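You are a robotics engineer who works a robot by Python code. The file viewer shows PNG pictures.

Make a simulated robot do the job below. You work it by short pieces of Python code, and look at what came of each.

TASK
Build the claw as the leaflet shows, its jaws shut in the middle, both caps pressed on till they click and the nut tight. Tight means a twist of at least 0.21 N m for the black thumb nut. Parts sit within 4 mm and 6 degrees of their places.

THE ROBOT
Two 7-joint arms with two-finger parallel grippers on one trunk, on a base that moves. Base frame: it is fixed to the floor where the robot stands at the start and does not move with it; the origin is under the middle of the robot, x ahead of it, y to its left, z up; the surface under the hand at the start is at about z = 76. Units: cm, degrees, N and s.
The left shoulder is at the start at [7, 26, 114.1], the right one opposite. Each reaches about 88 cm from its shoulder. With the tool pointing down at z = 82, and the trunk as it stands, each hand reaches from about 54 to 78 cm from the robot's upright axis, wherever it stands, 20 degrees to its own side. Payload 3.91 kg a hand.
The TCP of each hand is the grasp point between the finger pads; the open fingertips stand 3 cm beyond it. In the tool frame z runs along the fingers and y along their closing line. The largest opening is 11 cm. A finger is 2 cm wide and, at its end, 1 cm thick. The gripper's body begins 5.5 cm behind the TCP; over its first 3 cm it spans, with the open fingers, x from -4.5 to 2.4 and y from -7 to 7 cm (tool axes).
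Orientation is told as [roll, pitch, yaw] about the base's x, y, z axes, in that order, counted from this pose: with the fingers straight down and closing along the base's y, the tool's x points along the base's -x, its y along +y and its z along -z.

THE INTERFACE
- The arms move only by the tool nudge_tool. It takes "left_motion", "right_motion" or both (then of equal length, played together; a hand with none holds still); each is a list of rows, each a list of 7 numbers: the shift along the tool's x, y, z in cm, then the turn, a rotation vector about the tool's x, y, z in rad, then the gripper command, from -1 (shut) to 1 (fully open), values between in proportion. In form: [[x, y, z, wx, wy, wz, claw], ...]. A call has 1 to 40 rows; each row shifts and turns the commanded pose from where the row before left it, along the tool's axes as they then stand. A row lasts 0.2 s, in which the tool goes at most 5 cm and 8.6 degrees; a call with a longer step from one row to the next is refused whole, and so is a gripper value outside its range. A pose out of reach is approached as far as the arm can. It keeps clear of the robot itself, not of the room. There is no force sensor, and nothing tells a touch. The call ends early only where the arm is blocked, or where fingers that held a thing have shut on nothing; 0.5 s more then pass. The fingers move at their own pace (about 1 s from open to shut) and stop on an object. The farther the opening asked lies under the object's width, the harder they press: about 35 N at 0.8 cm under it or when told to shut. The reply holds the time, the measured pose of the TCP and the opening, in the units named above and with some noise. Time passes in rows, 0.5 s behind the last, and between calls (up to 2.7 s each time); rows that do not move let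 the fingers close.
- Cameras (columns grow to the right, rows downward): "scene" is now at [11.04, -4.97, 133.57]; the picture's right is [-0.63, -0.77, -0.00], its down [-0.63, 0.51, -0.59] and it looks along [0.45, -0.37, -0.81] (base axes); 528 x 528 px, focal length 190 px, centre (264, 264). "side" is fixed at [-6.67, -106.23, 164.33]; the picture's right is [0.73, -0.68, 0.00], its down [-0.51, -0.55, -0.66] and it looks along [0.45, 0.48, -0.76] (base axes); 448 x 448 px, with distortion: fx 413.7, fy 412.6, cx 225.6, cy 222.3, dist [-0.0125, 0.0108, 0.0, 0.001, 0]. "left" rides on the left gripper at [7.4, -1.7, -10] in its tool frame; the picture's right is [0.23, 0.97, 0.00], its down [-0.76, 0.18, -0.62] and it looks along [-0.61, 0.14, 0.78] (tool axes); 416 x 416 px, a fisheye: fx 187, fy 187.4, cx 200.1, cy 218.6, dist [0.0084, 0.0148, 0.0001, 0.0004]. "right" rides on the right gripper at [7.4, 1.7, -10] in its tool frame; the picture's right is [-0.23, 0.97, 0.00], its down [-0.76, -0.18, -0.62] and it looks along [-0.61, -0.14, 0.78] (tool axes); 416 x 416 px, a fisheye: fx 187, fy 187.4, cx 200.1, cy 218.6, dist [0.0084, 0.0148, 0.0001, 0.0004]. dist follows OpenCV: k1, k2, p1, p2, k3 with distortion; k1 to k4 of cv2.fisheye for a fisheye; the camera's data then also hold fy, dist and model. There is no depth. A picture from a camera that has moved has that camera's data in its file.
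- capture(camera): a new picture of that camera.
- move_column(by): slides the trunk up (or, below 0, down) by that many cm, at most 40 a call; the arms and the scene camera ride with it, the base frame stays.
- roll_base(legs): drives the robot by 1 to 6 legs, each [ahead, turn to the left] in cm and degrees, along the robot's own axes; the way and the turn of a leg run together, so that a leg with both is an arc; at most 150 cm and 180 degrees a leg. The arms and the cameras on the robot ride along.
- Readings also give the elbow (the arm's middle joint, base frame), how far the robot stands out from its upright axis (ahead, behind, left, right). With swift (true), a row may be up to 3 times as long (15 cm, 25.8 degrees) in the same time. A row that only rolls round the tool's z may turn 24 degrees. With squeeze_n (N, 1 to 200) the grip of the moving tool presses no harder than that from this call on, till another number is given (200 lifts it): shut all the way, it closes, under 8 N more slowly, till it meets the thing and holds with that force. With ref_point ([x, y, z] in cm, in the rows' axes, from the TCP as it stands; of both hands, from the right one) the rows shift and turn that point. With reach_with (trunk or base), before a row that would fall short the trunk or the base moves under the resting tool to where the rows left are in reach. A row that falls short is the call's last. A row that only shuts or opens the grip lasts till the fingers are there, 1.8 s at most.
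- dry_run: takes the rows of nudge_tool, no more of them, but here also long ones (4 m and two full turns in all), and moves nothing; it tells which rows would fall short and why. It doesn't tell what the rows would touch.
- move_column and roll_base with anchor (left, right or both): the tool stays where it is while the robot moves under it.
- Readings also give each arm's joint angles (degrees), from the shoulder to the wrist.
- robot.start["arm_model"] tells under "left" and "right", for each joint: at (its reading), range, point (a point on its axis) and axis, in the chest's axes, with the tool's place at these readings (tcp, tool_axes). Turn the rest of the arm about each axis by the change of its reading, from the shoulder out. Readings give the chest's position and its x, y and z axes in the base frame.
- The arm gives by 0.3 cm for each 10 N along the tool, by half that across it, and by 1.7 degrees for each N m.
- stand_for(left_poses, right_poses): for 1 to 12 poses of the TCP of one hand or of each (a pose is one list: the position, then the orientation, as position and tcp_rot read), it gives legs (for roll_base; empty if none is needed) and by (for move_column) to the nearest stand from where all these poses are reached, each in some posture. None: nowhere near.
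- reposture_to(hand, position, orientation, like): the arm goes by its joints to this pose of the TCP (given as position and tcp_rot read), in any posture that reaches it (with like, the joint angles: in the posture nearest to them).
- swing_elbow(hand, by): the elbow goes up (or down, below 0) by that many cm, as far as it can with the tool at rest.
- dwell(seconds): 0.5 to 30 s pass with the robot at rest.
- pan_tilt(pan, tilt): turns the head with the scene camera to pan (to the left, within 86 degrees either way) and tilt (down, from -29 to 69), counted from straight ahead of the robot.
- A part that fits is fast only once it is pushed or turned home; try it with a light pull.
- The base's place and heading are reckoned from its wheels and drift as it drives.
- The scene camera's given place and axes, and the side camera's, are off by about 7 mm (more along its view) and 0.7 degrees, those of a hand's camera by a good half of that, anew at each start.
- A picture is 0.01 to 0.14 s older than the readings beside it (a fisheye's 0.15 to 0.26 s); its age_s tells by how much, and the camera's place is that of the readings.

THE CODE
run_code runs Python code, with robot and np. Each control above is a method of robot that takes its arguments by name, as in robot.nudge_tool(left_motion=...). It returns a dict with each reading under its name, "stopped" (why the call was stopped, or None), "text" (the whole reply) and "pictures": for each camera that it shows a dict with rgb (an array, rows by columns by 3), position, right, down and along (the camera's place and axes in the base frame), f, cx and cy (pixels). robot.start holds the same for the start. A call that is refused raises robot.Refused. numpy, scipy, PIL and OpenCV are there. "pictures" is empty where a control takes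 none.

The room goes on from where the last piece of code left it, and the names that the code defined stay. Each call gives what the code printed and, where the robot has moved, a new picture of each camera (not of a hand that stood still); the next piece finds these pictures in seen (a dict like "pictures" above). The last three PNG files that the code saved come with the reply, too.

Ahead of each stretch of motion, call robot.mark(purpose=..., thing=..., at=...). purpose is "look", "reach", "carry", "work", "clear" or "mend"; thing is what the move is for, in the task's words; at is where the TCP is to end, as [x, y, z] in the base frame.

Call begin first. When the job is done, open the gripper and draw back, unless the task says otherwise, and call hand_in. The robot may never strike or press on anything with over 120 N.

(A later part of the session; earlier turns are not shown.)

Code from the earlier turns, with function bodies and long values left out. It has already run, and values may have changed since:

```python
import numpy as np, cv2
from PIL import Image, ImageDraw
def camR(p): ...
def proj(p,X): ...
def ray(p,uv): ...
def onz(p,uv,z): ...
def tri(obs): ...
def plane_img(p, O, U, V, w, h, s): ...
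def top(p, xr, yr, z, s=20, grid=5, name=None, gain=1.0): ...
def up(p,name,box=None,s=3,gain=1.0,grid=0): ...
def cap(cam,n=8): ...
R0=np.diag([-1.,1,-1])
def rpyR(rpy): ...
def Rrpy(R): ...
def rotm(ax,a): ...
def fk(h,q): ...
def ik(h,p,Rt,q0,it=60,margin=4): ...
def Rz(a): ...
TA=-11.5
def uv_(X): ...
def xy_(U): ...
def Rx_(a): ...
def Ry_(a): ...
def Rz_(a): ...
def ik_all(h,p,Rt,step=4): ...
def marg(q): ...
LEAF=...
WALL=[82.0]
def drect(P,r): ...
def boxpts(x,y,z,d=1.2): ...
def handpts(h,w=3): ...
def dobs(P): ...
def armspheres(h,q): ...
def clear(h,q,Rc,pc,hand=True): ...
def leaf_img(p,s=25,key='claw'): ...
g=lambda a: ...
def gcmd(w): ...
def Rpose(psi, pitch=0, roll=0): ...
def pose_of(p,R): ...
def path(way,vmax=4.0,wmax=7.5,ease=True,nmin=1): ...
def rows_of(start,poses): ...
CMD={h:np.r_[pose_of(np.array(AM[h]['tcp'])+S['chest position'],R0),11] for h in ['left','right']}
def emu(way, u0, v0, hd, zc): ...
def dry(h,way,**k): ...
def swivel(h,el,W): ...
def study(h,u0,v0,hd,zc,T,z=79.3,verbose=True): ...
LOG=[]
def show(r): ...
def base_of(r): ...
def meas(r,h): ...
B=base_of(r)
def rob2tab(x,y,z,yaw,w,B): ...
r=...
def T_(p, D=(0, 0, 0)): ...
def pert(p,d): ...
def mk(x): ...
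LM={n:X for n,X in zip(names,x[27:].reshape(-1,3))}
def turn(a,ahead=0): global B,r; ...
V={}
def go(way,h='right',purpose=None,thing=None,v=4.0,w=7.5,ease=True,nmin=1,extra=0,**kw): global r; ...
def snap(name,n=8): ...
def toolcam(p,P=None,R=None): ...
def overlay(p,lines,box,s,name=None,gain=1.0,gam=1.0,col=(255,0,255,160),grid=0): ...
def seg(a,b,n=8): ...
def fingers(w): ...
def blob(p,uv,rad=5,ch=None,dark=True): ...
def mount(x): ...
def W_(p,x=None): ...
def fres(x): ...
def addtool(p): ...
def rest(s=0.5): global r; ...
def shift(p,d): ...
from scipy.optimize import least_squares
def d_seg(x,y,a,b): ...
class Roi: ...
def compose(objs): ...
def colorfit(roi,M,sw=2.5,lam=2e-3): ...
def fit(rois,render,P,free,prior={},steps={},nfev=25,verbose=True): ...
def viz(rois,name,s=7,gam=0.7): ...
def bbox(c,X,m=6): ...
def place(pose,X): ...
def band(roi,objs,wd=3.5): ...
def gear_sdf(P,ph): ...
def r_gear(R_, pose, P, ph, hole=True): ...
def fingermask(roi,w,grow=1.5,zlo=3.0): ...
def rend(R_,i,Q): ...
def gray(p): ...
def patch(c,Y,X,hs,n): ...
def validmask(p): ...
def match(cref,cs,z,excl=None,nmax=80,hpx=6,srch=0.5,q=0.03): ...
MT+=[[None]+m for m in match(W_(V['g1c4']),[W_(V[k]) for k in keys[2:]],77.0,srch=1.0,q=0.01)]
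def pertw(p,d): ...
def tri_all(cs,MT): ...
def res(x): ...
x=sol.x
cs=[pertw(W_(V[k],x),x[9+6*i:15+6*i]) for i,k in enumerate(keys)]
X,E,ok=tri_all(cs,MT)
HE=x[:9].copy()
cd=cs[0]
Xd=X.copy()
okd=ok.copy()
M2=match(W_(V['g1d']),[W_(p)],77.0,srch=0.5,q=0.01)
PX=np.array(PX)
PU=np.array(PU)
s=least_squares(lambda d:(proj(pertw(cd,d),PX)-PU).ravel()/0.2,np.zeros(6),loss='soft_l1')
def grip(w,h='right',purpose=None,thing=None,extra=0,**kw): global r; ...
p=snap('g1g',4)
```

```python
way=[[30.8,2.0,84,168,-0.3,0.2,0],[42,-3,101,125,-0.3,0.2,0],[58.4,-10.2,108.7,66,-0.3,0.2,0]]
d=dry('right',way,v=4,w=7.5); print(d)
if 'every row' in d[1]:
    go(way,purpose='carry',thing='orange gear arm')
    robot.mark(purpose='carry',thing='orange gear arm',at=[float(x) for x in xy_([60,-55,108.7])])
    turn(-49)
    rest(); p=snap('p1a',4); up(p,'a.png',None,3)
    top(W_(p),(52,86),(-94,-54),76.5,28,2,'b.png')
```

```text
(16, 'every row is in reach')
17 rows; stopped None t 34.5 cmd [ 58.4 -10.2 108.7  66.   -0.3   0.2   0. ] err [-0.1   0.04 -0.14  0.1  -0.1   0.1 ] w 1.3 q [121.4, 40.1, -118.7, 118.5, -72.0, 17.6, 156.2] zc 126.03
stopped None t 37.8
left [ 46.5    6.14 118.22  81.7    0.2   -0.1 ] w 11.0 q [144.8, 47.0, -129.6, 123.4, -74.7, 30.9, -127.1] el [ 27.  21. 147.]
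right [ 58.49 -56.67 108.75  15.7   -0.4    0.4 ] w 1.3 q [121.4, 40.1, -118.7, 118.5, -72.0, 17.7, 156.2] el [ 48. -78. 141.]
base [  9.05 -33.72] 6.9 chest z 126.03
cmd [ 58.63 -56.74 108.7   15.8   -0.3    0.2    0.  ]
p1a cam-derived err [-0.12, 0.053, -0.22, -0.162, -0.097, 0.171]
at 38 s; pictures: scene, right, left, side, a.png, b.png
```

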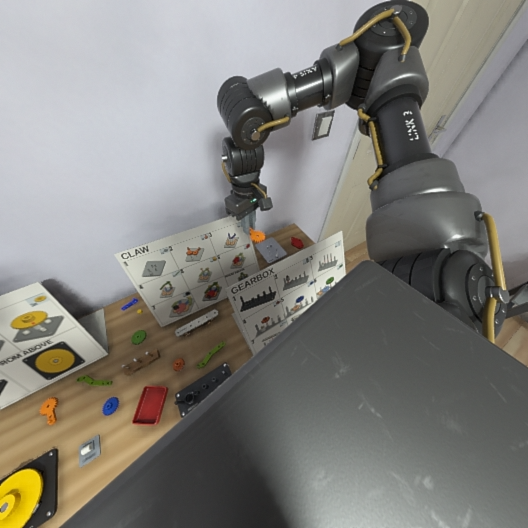

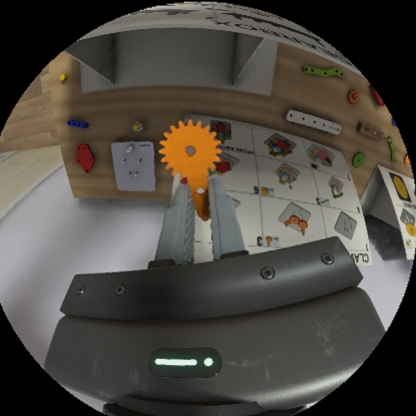

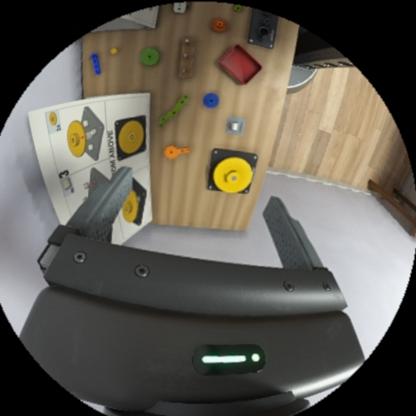

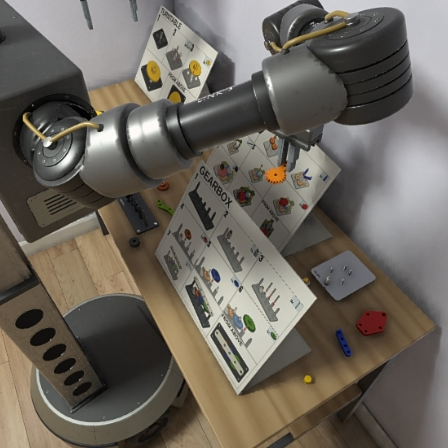

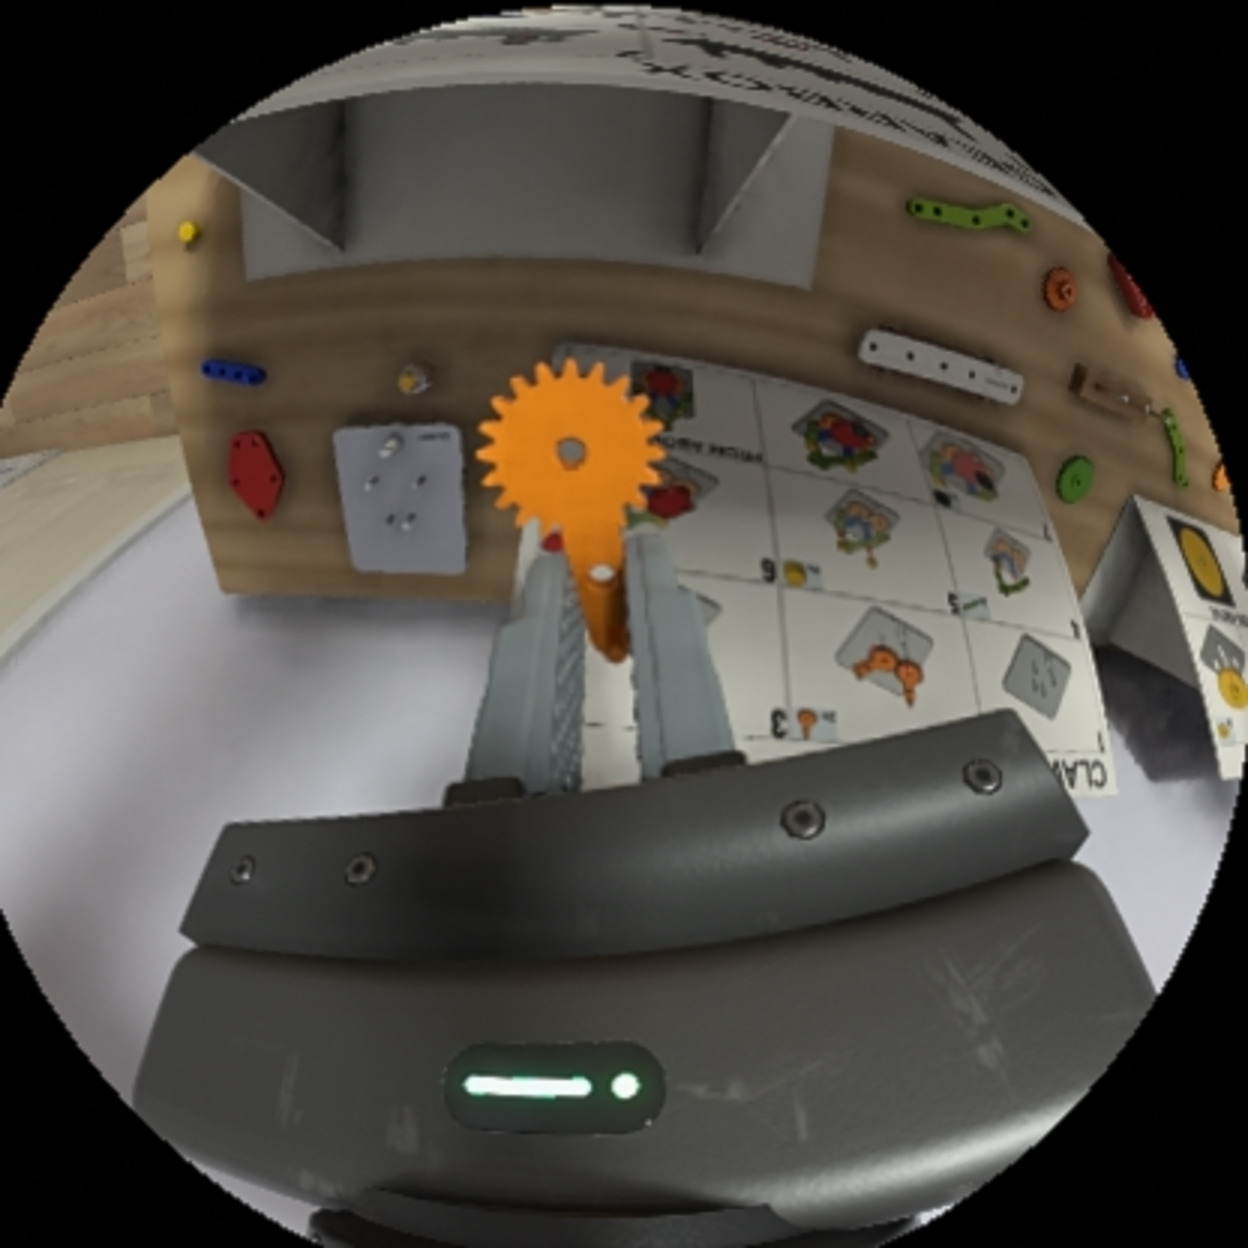

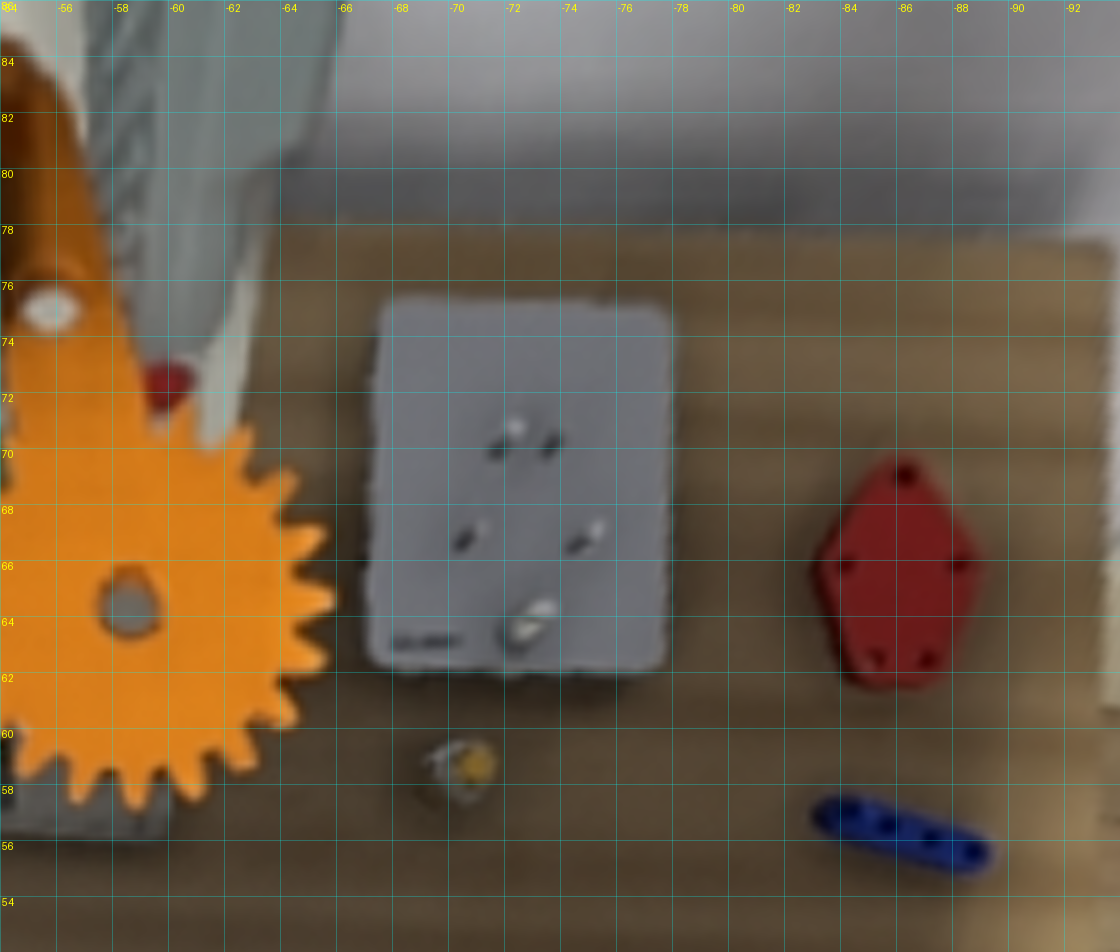

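```python
A5={c:cap(c,4) for c in ['left','scene','side']}
c=W_(V['p1a'])
for n,px,z in [('clBR',(557,343),76.2),('clBL',(1030,458),76.2),('clTL',(1117,795),102),('gF',(248,281),76.2),('gFL',(811,290),76.2),('gTR',(193,152),102),('gT',(600,83),102),('tBR',(1137,496),76.2),('tTR',(1222,778),102),('tab',(222,591),76),('c2',(188,231),77.2)]:
    print(n,onz(c,np.array(px)/3-0.33,z),LM.get(n))
top(T_(A5['left']),(50,84),(-20,24),76.5,28,2,'a.png')
up(A5['left'],'b.png',(10,10,200,200),6,grid=10)
up(V['p1a'],'c.png',(200,110,380,260),8,gain=1.4)
```

```text
clBR [ 56.05 -59.81  76.2 ] None
clBL [ 59.64 -17.38  76.2 ] [ 60.67 -16.69  76.74]
clTL [ 75.09 -18.56 102.  ] [ 75.57 -18.   102.69]
gF [ 49.21 -83.7   76.2 ] [ 50.58 -82.44  77.02]
gFL [ 50.3 -41.9  76.2] [ 51.47 -40.68  76.62]
gTR [ 46.05 -68.88 102.  ] [ 46.65 -82.37 102.81]
gT [ 45.75 -57.29 102.  ] None
tBR [60.25  0.5  76.2 ] [61.14  0.97 76.6 ]
tTR [ 75.44  -0.25 102.  ] None
tab [ 77.49 -94.15  76.  ] [ 78.84 -92.48  76.75]
c2 [ 44.18 -88.16  77.2 ] [ 45.71 -87.05  77.66]
at 38 s; pictures: a.png, b.png, c.png
```

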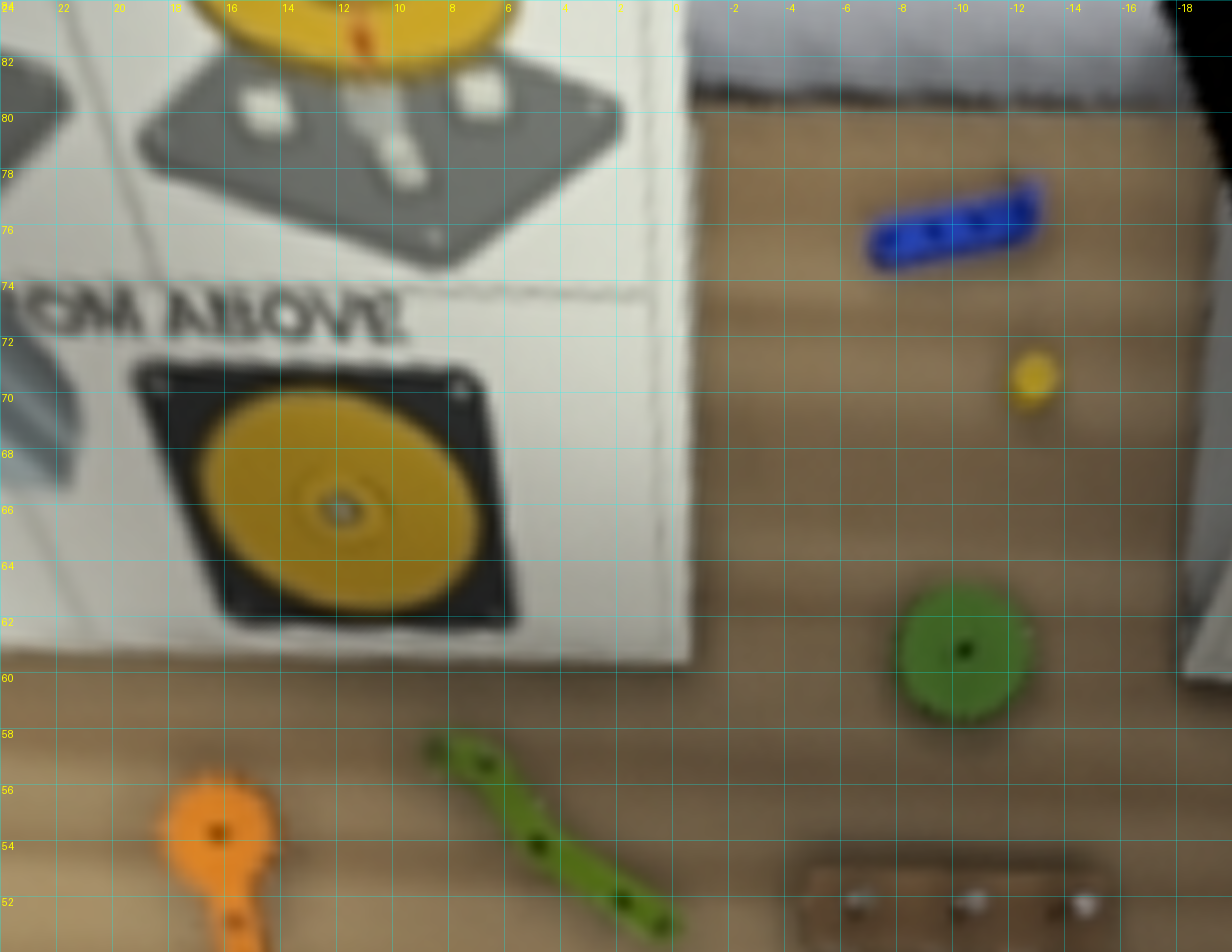

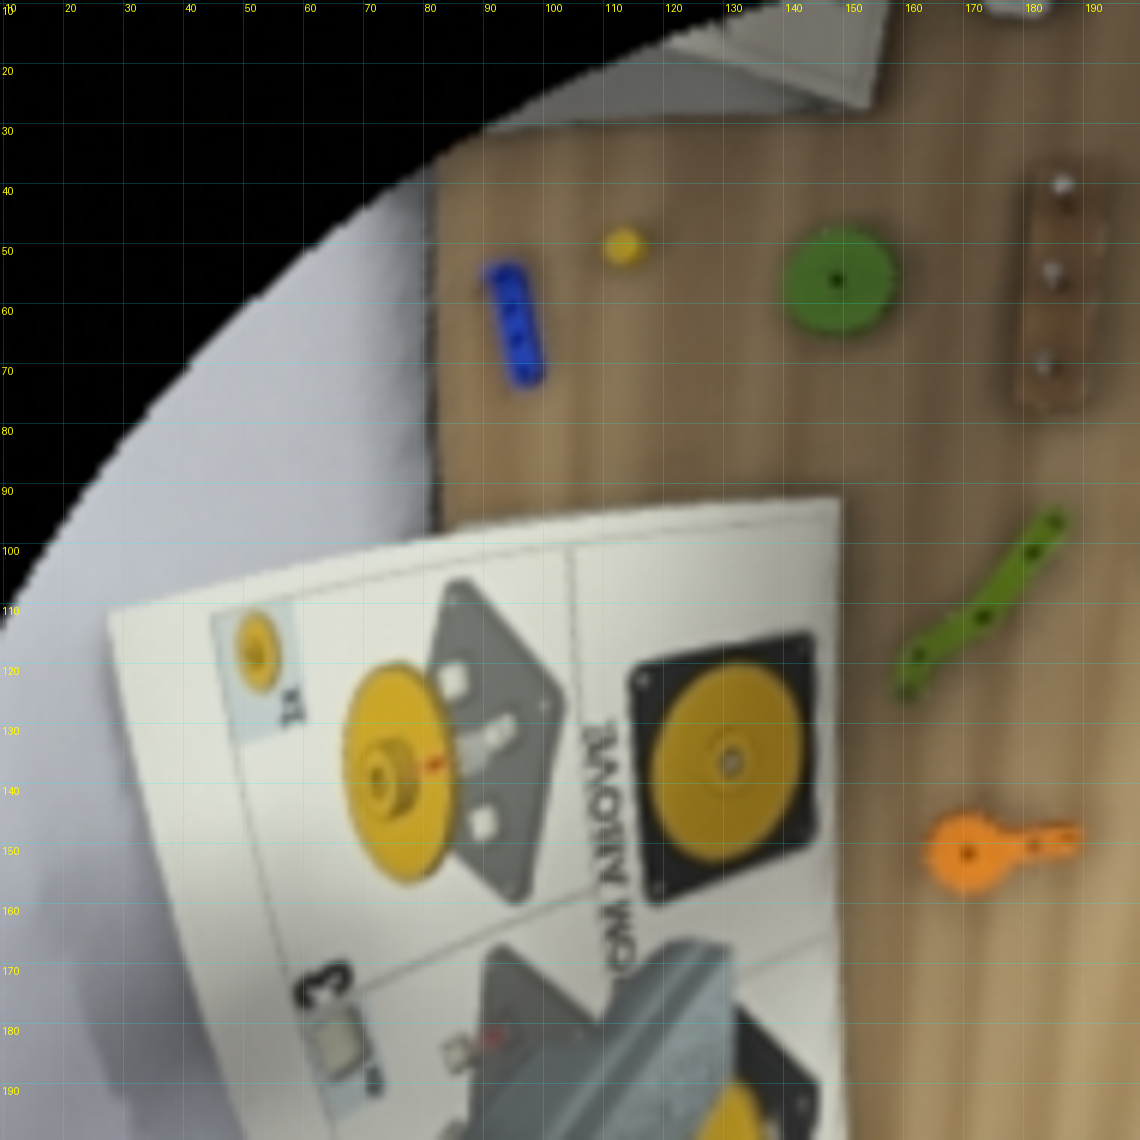

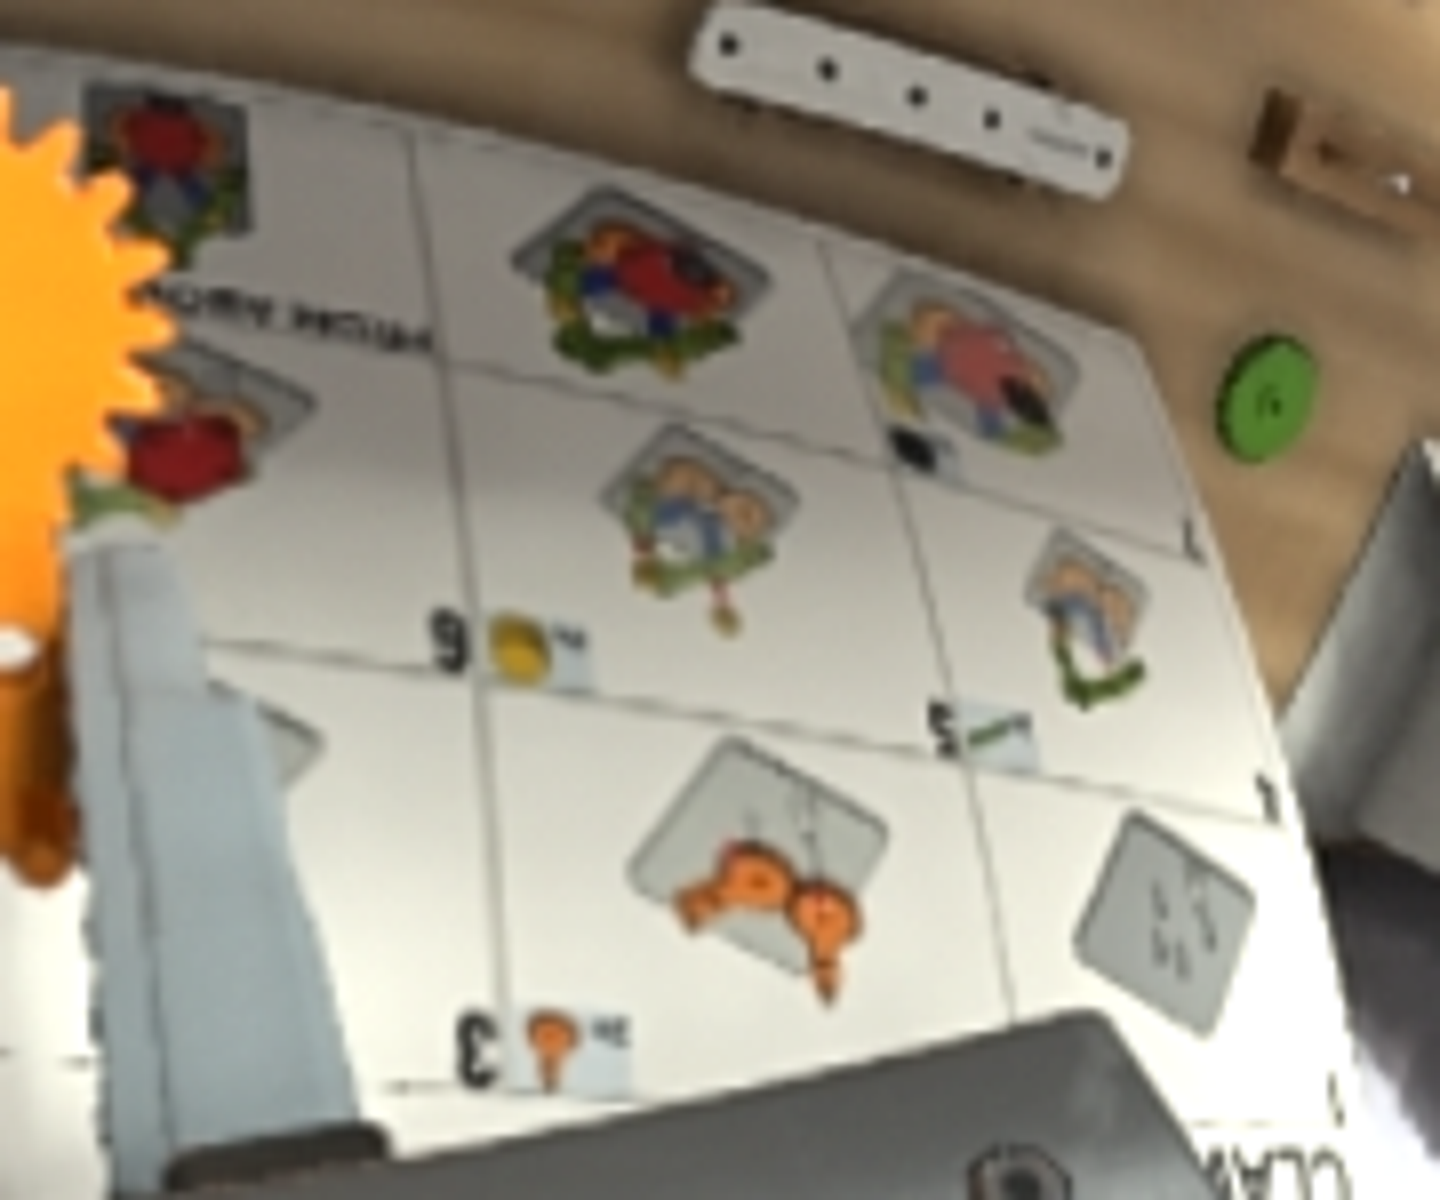

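```python
LEAF['gear']=np.array([[31,-41.4,76],[30,-83.4,76],[46.2,-41.7,102.2]])
LEAF['claw']=np.array([[59.7,-17.6,76],[56.05,-59.8,76],[75,-18.9,102.2]])
LEAF['turn']=np.array([[61.1,42,76],[60.3,0,76],[76.4,41.6,102.2]])
WALL[0]=80.5
DR=np.zeros(3)   # odometry -> frame of the first plate visit
def toW(P): 
    c=np.array([9,-33.7,0]); return (P-c)@Rz(DR[2]).T+c+[DR[0],DR[1],0]
def toO(P): 
    c=np.array([9,-33.7,0]); return (np.asarray(P,float)-c-[DR[0],DR[1],0])@Rz(DR[2])+c
def dobs(P):
    P=toW(P); d={k:drect(P,r_) for k,r_ in LEAF.items()}; d['wall']=WALL[0]+0.021*(P[:,1]+72)-P[:,0]; d['lwall']=48-P[:,1]
    return d
def check(way,h='right',v=4,w=7.5,start=None):
    ps=path([CMD[h]]+[np.array(x,float) for x in way],v/2,w/2); q=np.array(r[h+'_joint angles']); Rc=Rz(B[2]); pc=np.array([B[0],B[1],r['chest position'][2]])
    ma=(99,);mh=(99,)
    for p_ in ps:
        q,n,_=ik(h,Rc.T@(p_[:3]-pc),Rz(-B[2]-TA)@Rpose(*p_[3:6]),q,margin=8)
        a,b=clear(h,q,Rc,pc); ma=min(ma,(round(a[0],1),a[1],p_[:3].round().tolist())); mh=min(mh,(round(b[0],1),b[1],p_[:3].round().tolist()))
    d=dry(h,way,v=v,w=w); print('arm',ma,'hand',mh,'q',q.round(),d)
    return 'every row' in d[1] and ma[0]>0.3 and mh[0]>0.3
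way=[[61.5,-70,103.5,22,0,0,0],[65.5,-79,87.5,24,0,0,0]]
if check(way):
    go(way,purpose='carry',thing='orange gear arm',extra=3)
    p=snap('p1b',4); up(p,'a.png',None,3)
    top(W_(p),(56,80),(-90,-62),76.5,42,1,'b.png')
```

```text
arm (np.float64(9.4), 'wall', [66.0, -79.0, 88.0]) hand (np.float64(8.3), 'gear', [64.0, -76.0, 95.0]) q [  98.   54. -134.   82.  -53.   10.  103.] (9, 'every row is in reach')
13 rows; stopped None t 41.0 cmd [ 65.5 -79.   87.5  24.    0.    0.    0. ] err [-0.26 -0.04 -0.13 -0.2  -0.1  -0.2 ] w 1.3 q [92.5, 55.9, -122.6, 81.0, -60.1, 6.0, 99.3] zc 125.93
p1b cam-derived err [-0.434, -0.067, -0.139, -0.333, -0.159, -0.034]
at 41 s; pictures: scene, right, side, a.png, b.png
```

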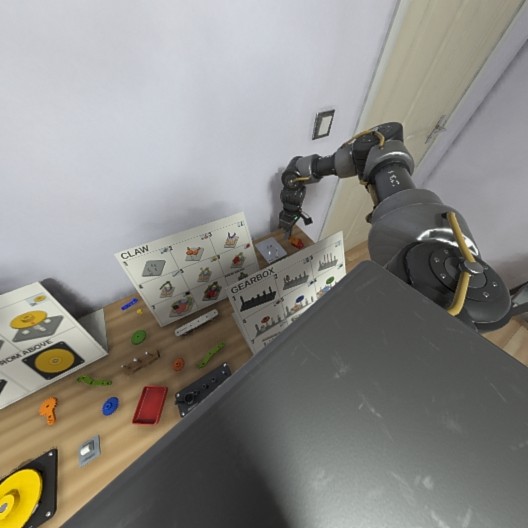

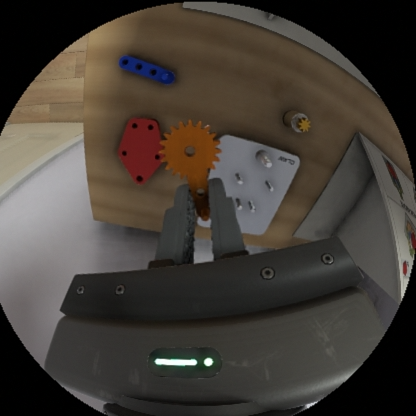

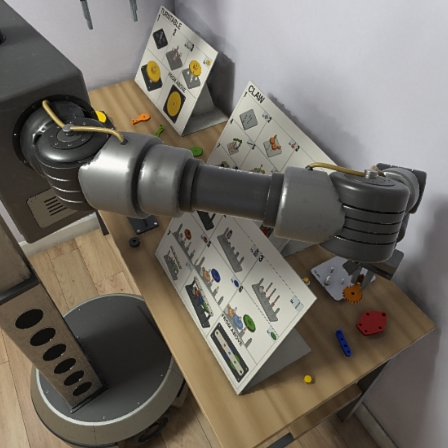

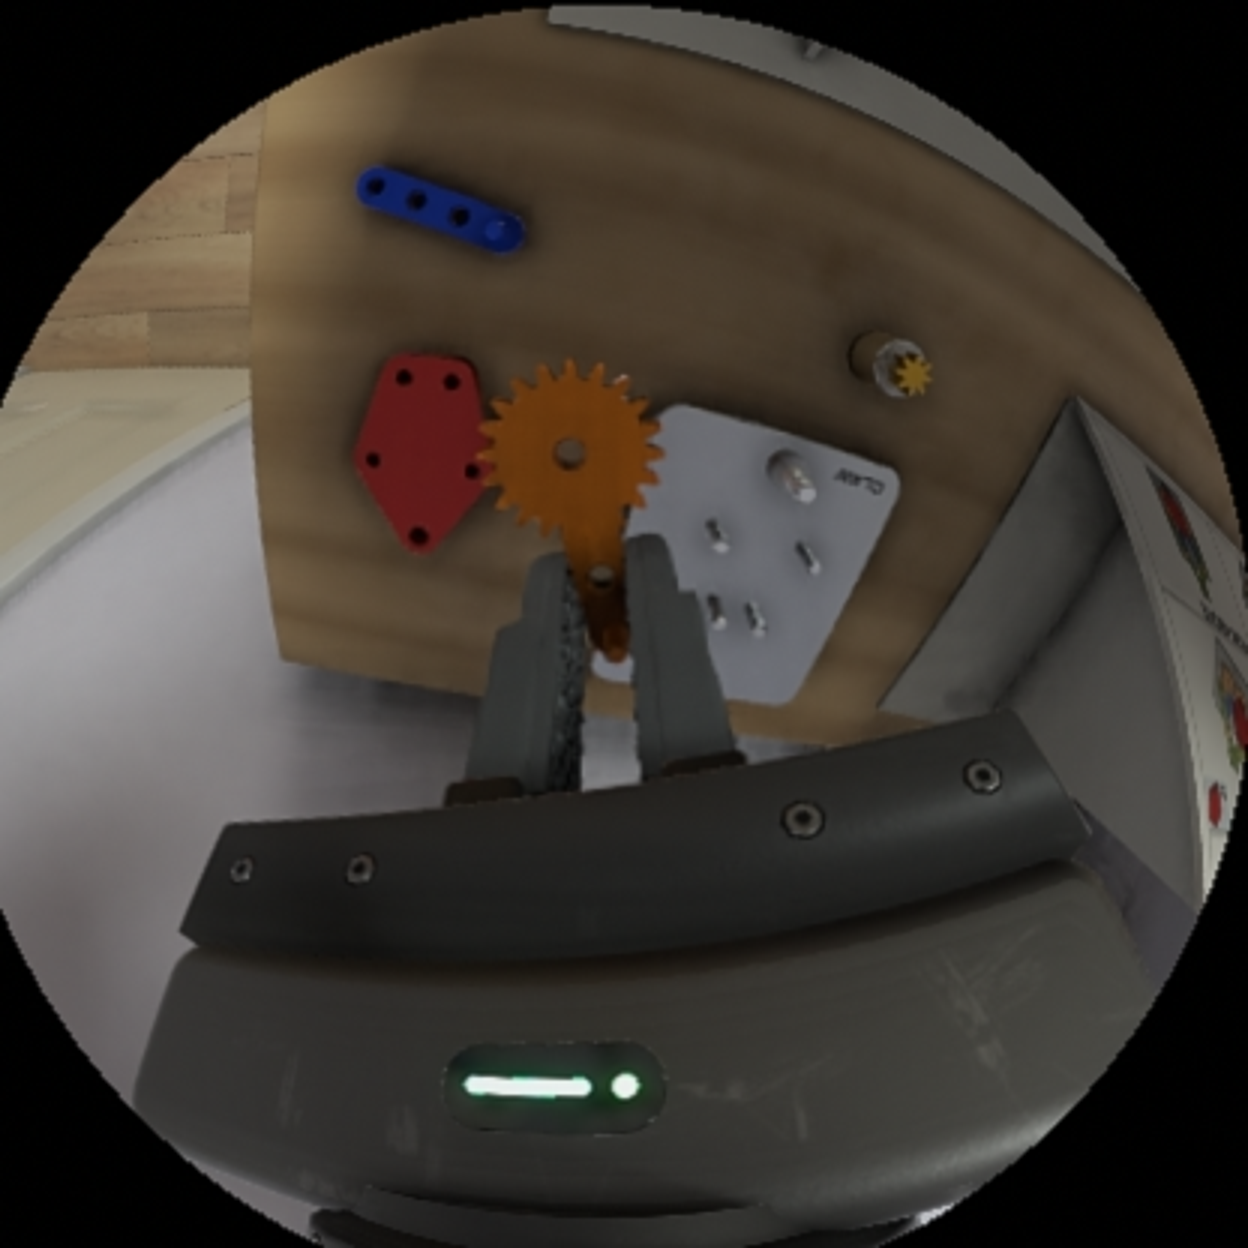

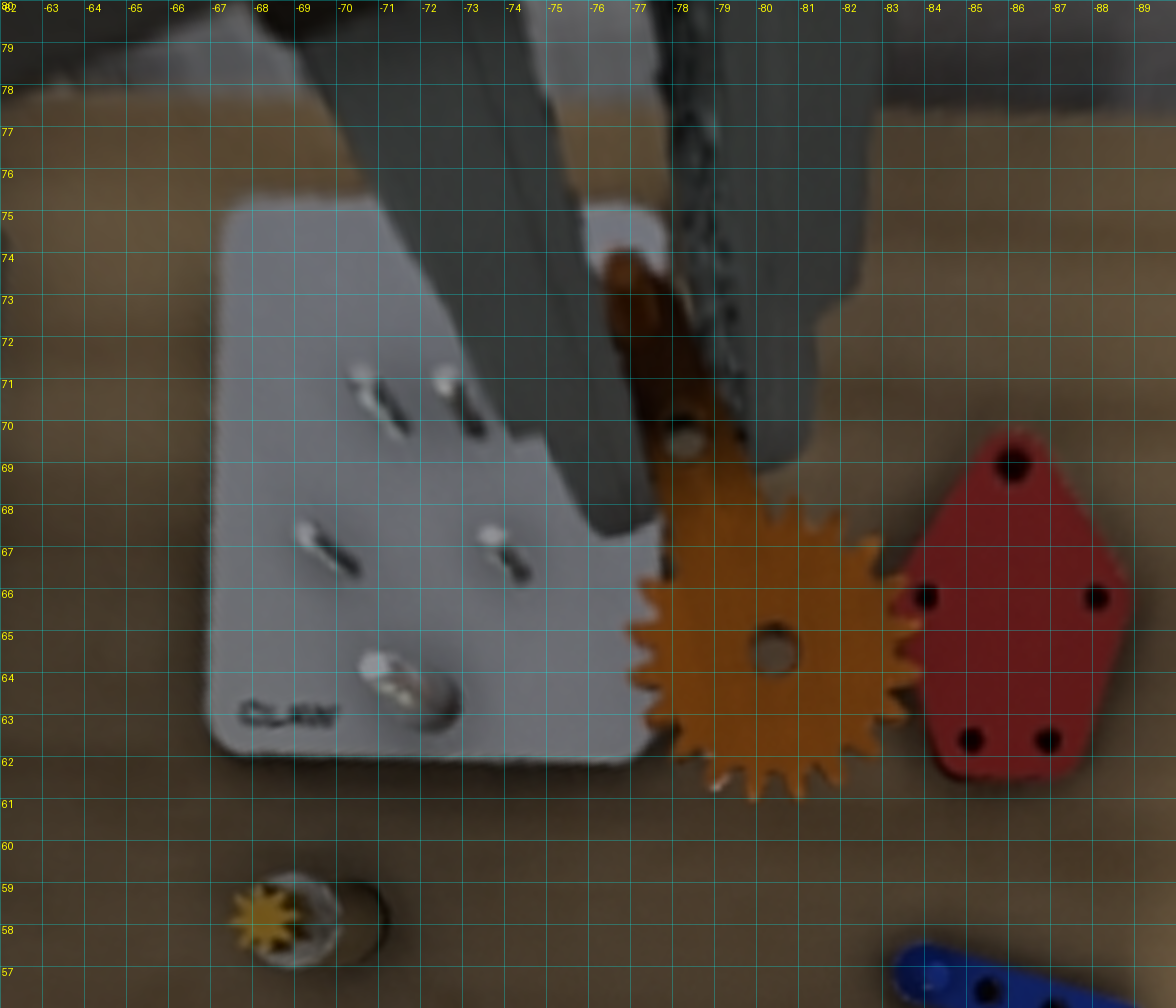

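```python
def H_(p,x=None):
    P_,R=mount(HE if x is None else x); q=dict(p); q['position']=R0@P_; q['right'],q['down'],q['along']=R@R0.T; return q
G=dict(N=22,Ro=2.2,Rr=1.8,tw=0.05,ts=0.33,La=4.8,aw=0.71,Lh=3.2,hr=0.33,th=0.7,pr=0.27,pc=0.03,gpg=1.1)
P=dict(G,u=-3.55,v=0,psi=0,ph=3)
keys=['g1g','p1a','p1b']
def rend(R_,i,Q):
    R_.setcam(H_(R_.p)); o=r_gear(R_,(Q['u'],Q['v'],-3.1+Q['th'],Q['psi']),Q,Q['ph'])
    o[0].append(np.maximum(R_.disc((0,0),Q['hr'],-Q['th']),R_.disc((Q['Lh'],0),Q['hr'],-Q['th']))); return o
rois=[]
for i,k in enumerate(keys):
    R_=Roi(V[k],(152,114,226,228)); R_.w=band(R_,rend(R_,i,P))*fingermask(R_,1.3); rois.append(R_)
P=fit(rois,rend,P,['u','v','psi','ph'])
P=fit(rois,rend,P,['u','v','psi','ph','Ro','Rr','tw','ts','La','Lh','hr','th','pr','gpg'])
viz(rois,'a.png',7); PG1=P
up(V['p1b'],'b.png',(205,125,310,240),11,gain=1.8,grid=10)
```

```text
cost 12026 u=-3.398(0.002) v=-0.004(0.002) psi=0.120(0.087) ph=1.445(0.111)
cost 11136 u=-3.343(0.005) v=-0.024(0.003) psi=-0.085(0.086) ph=1.757(0.111) Ro=2.246(0.005) Rr=1.805(0.005) tw=0.083(0.004) ts=0.176(0.013) La=4.929(0.017) Lh=3.129(0.010) hr=0.355(0.006) th=0.505(0.017) pr=0.226(0.008) gpg=0.969(0.022)
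at 41 s; pictures: a.png, b.png
```

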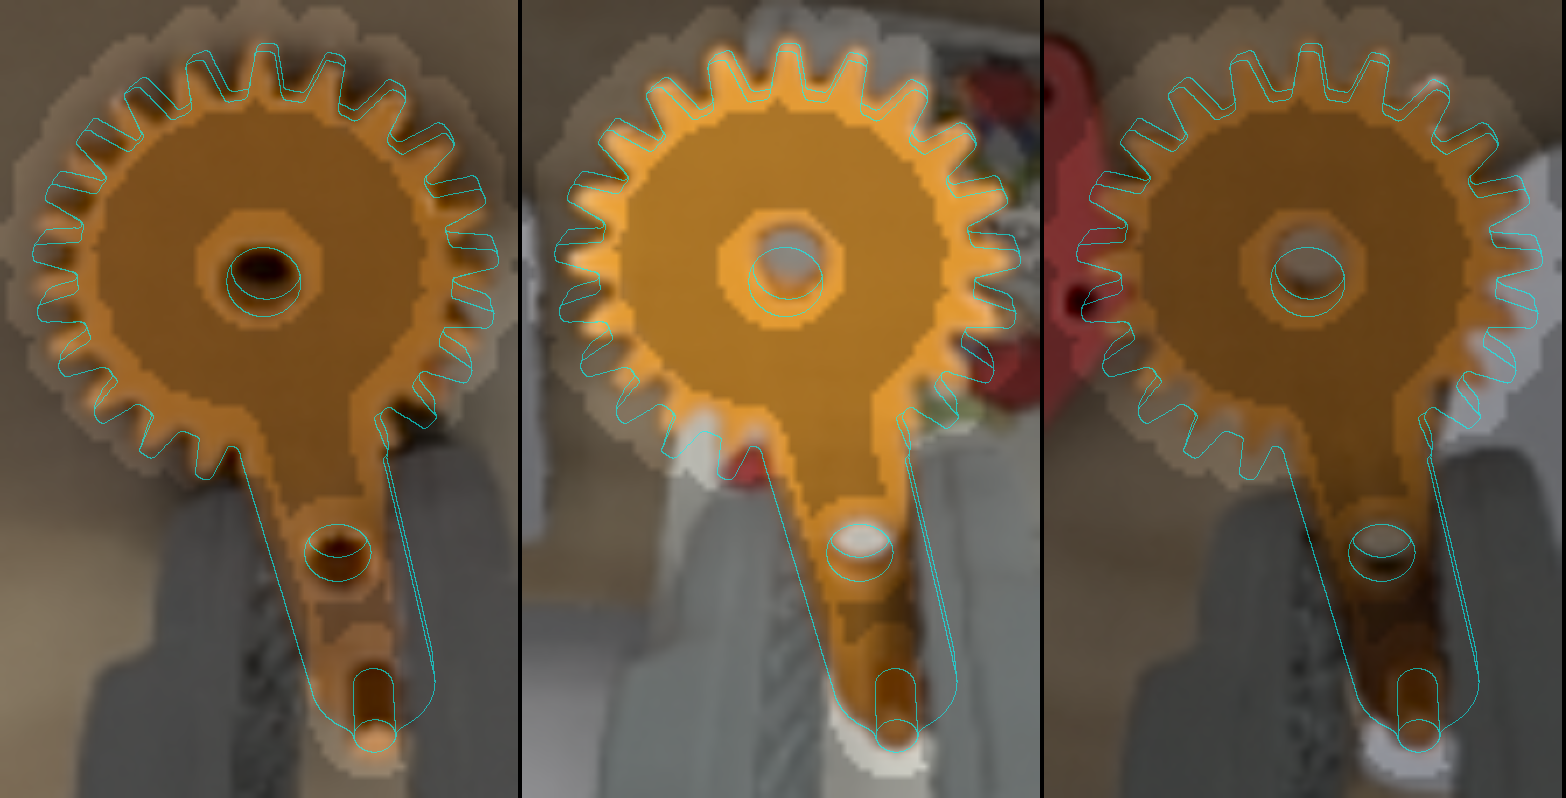

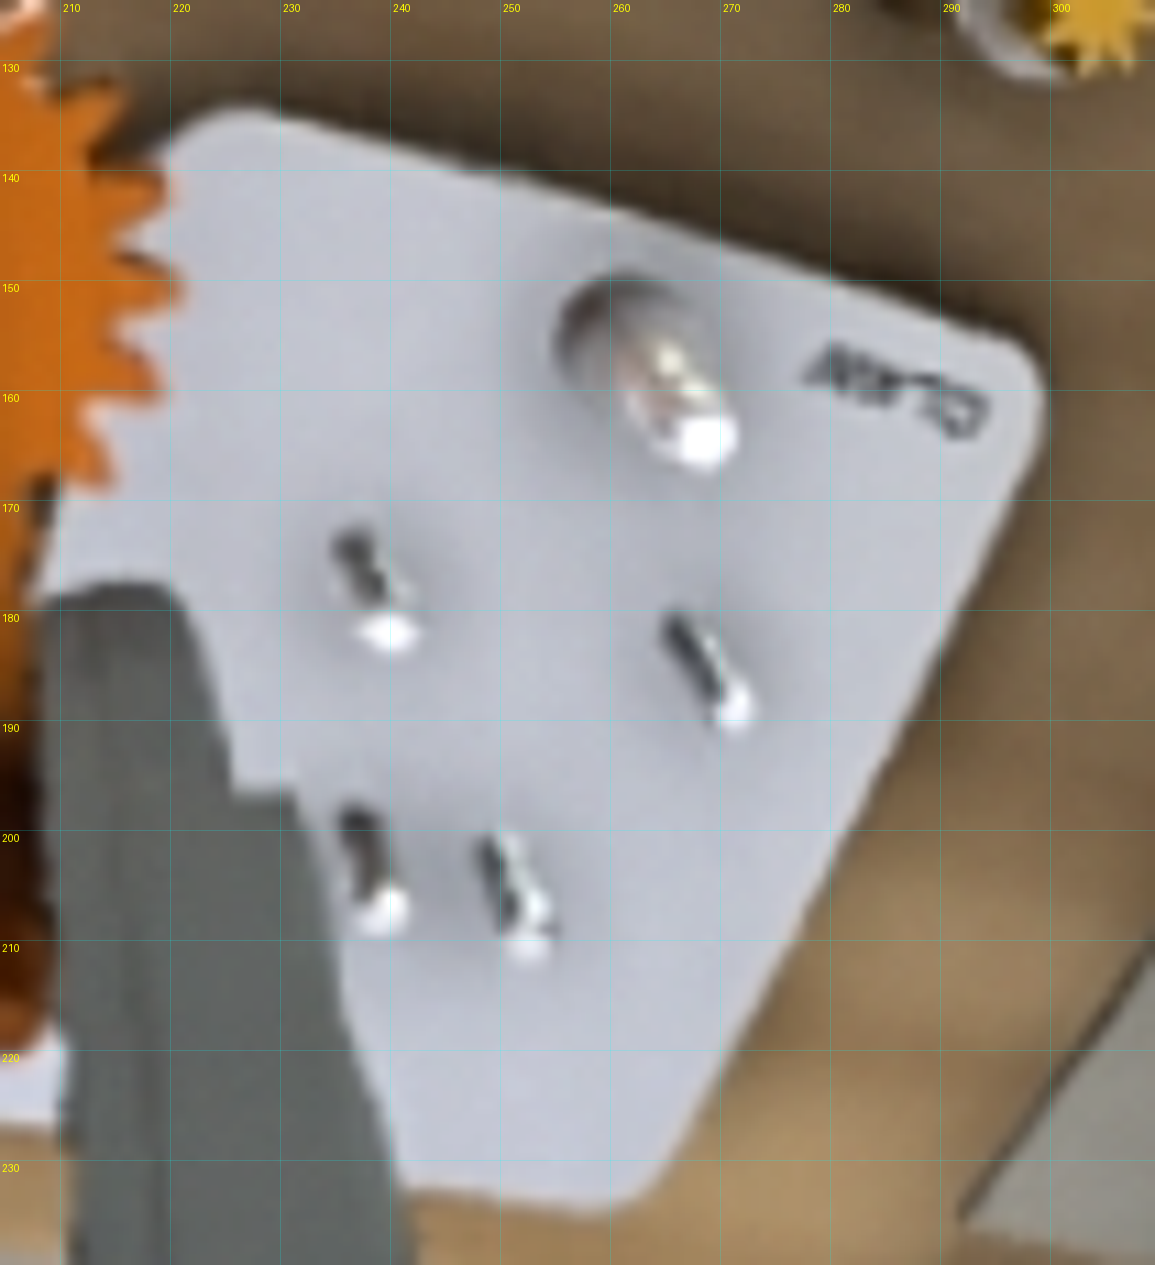

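```python
def inhand(Q,L=3.4):
    # pose of gear centre when it pitches about the grasp point
    R=Rz(Q['psi'])@Ry_(-np.radians(Q['tiltp']))@Rx_(np.radians(Q['tiltr']))
    c=np.array([Q['u']+L,Q['v'],-3.1+Q['th']/2+Q['dz']])+R@[-L,0,Q['th']/2]
    return np.r_[c,Q['psi'],Q['tiltp'],Q['tiltr']]
def rend(R_,i,Q):
    R_.setcam(H_(R_.p)); o=r_gear(R_,inhand(Q),Q,Q['ph'])
    o[0].append(np.maximum(R_.disc((0,0),Q['hr'],-Q['th']),R_.disc((Q['Lh'],0),Q['hr'],-Q['th']))); return o
P0g=dict(G,u=-3.42,v=0,psi=0,ph=2,tiltp=0,tiltr=0,dz=0,th=0.6)
Pa=fit(rois[:1],rend,P0g,['u','v','psi','ph','Ro','Rr','La','Lh','hr','gpg'])
Pb=fit(rois[1:2],rend,dict(Pa,tiltp=5),['u','v','psi','tiltp','dz'])
Pc=fit(rois[2:],rend,Pb,['u','v','psi','tiltp','dz'])
Pd=fit(rois[1:],rend,Pb,['u','v','psi','tiltp','ph','Ro','Rr','tw','ts','th','hr','Lh'])
viz(rois,'a.png',7)
Image.fromarray(np.hstack([np.array(up(V[k],None,(152,114,226,228),7,gain=g_,grid=10)) for k,g_ in [('g1g',1.3),('p1a',1),('p1b',1.8)]])).save('b.png')
```

```text
cost 2684 u=-3.403(0.004) v=0.005(0.009) psi=0.828(0.156) ph=0.686(0.196) Ro=2.260(0.010) Rr=1.809(0.009) La=4.853(0.030) Lh=3.294(0.018) hr=0.340(0.008) gpg=1.239(0.043)
cost 7017 u=-3.294(0.007) v=-0.043(0.005) psi=0.370(0.055) tiltp=-0.781(0.207) dz=-0.372(0.015)
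cost 1672 u=-3.298(0.019) v=-0.087(0.011) psi=0.055(0.134) tiltp=-0.072(0.511) dz=-0.389(0.034)
cost 8177 u=-3.088(0.008) v=-0.077(0.006) psi=1.114(0.100) tiltp=5.348(0.336) ph=0.734(0.128) Ro=2.410(0.008) Rr=1.903(0.006) tw=0.082(0.005) ts=0.242(0.014) th=0.388(0.019) hr=0.325(0.009) Lh=3.114(0.013)
at 41 s; pictures: a.png, b.png
```

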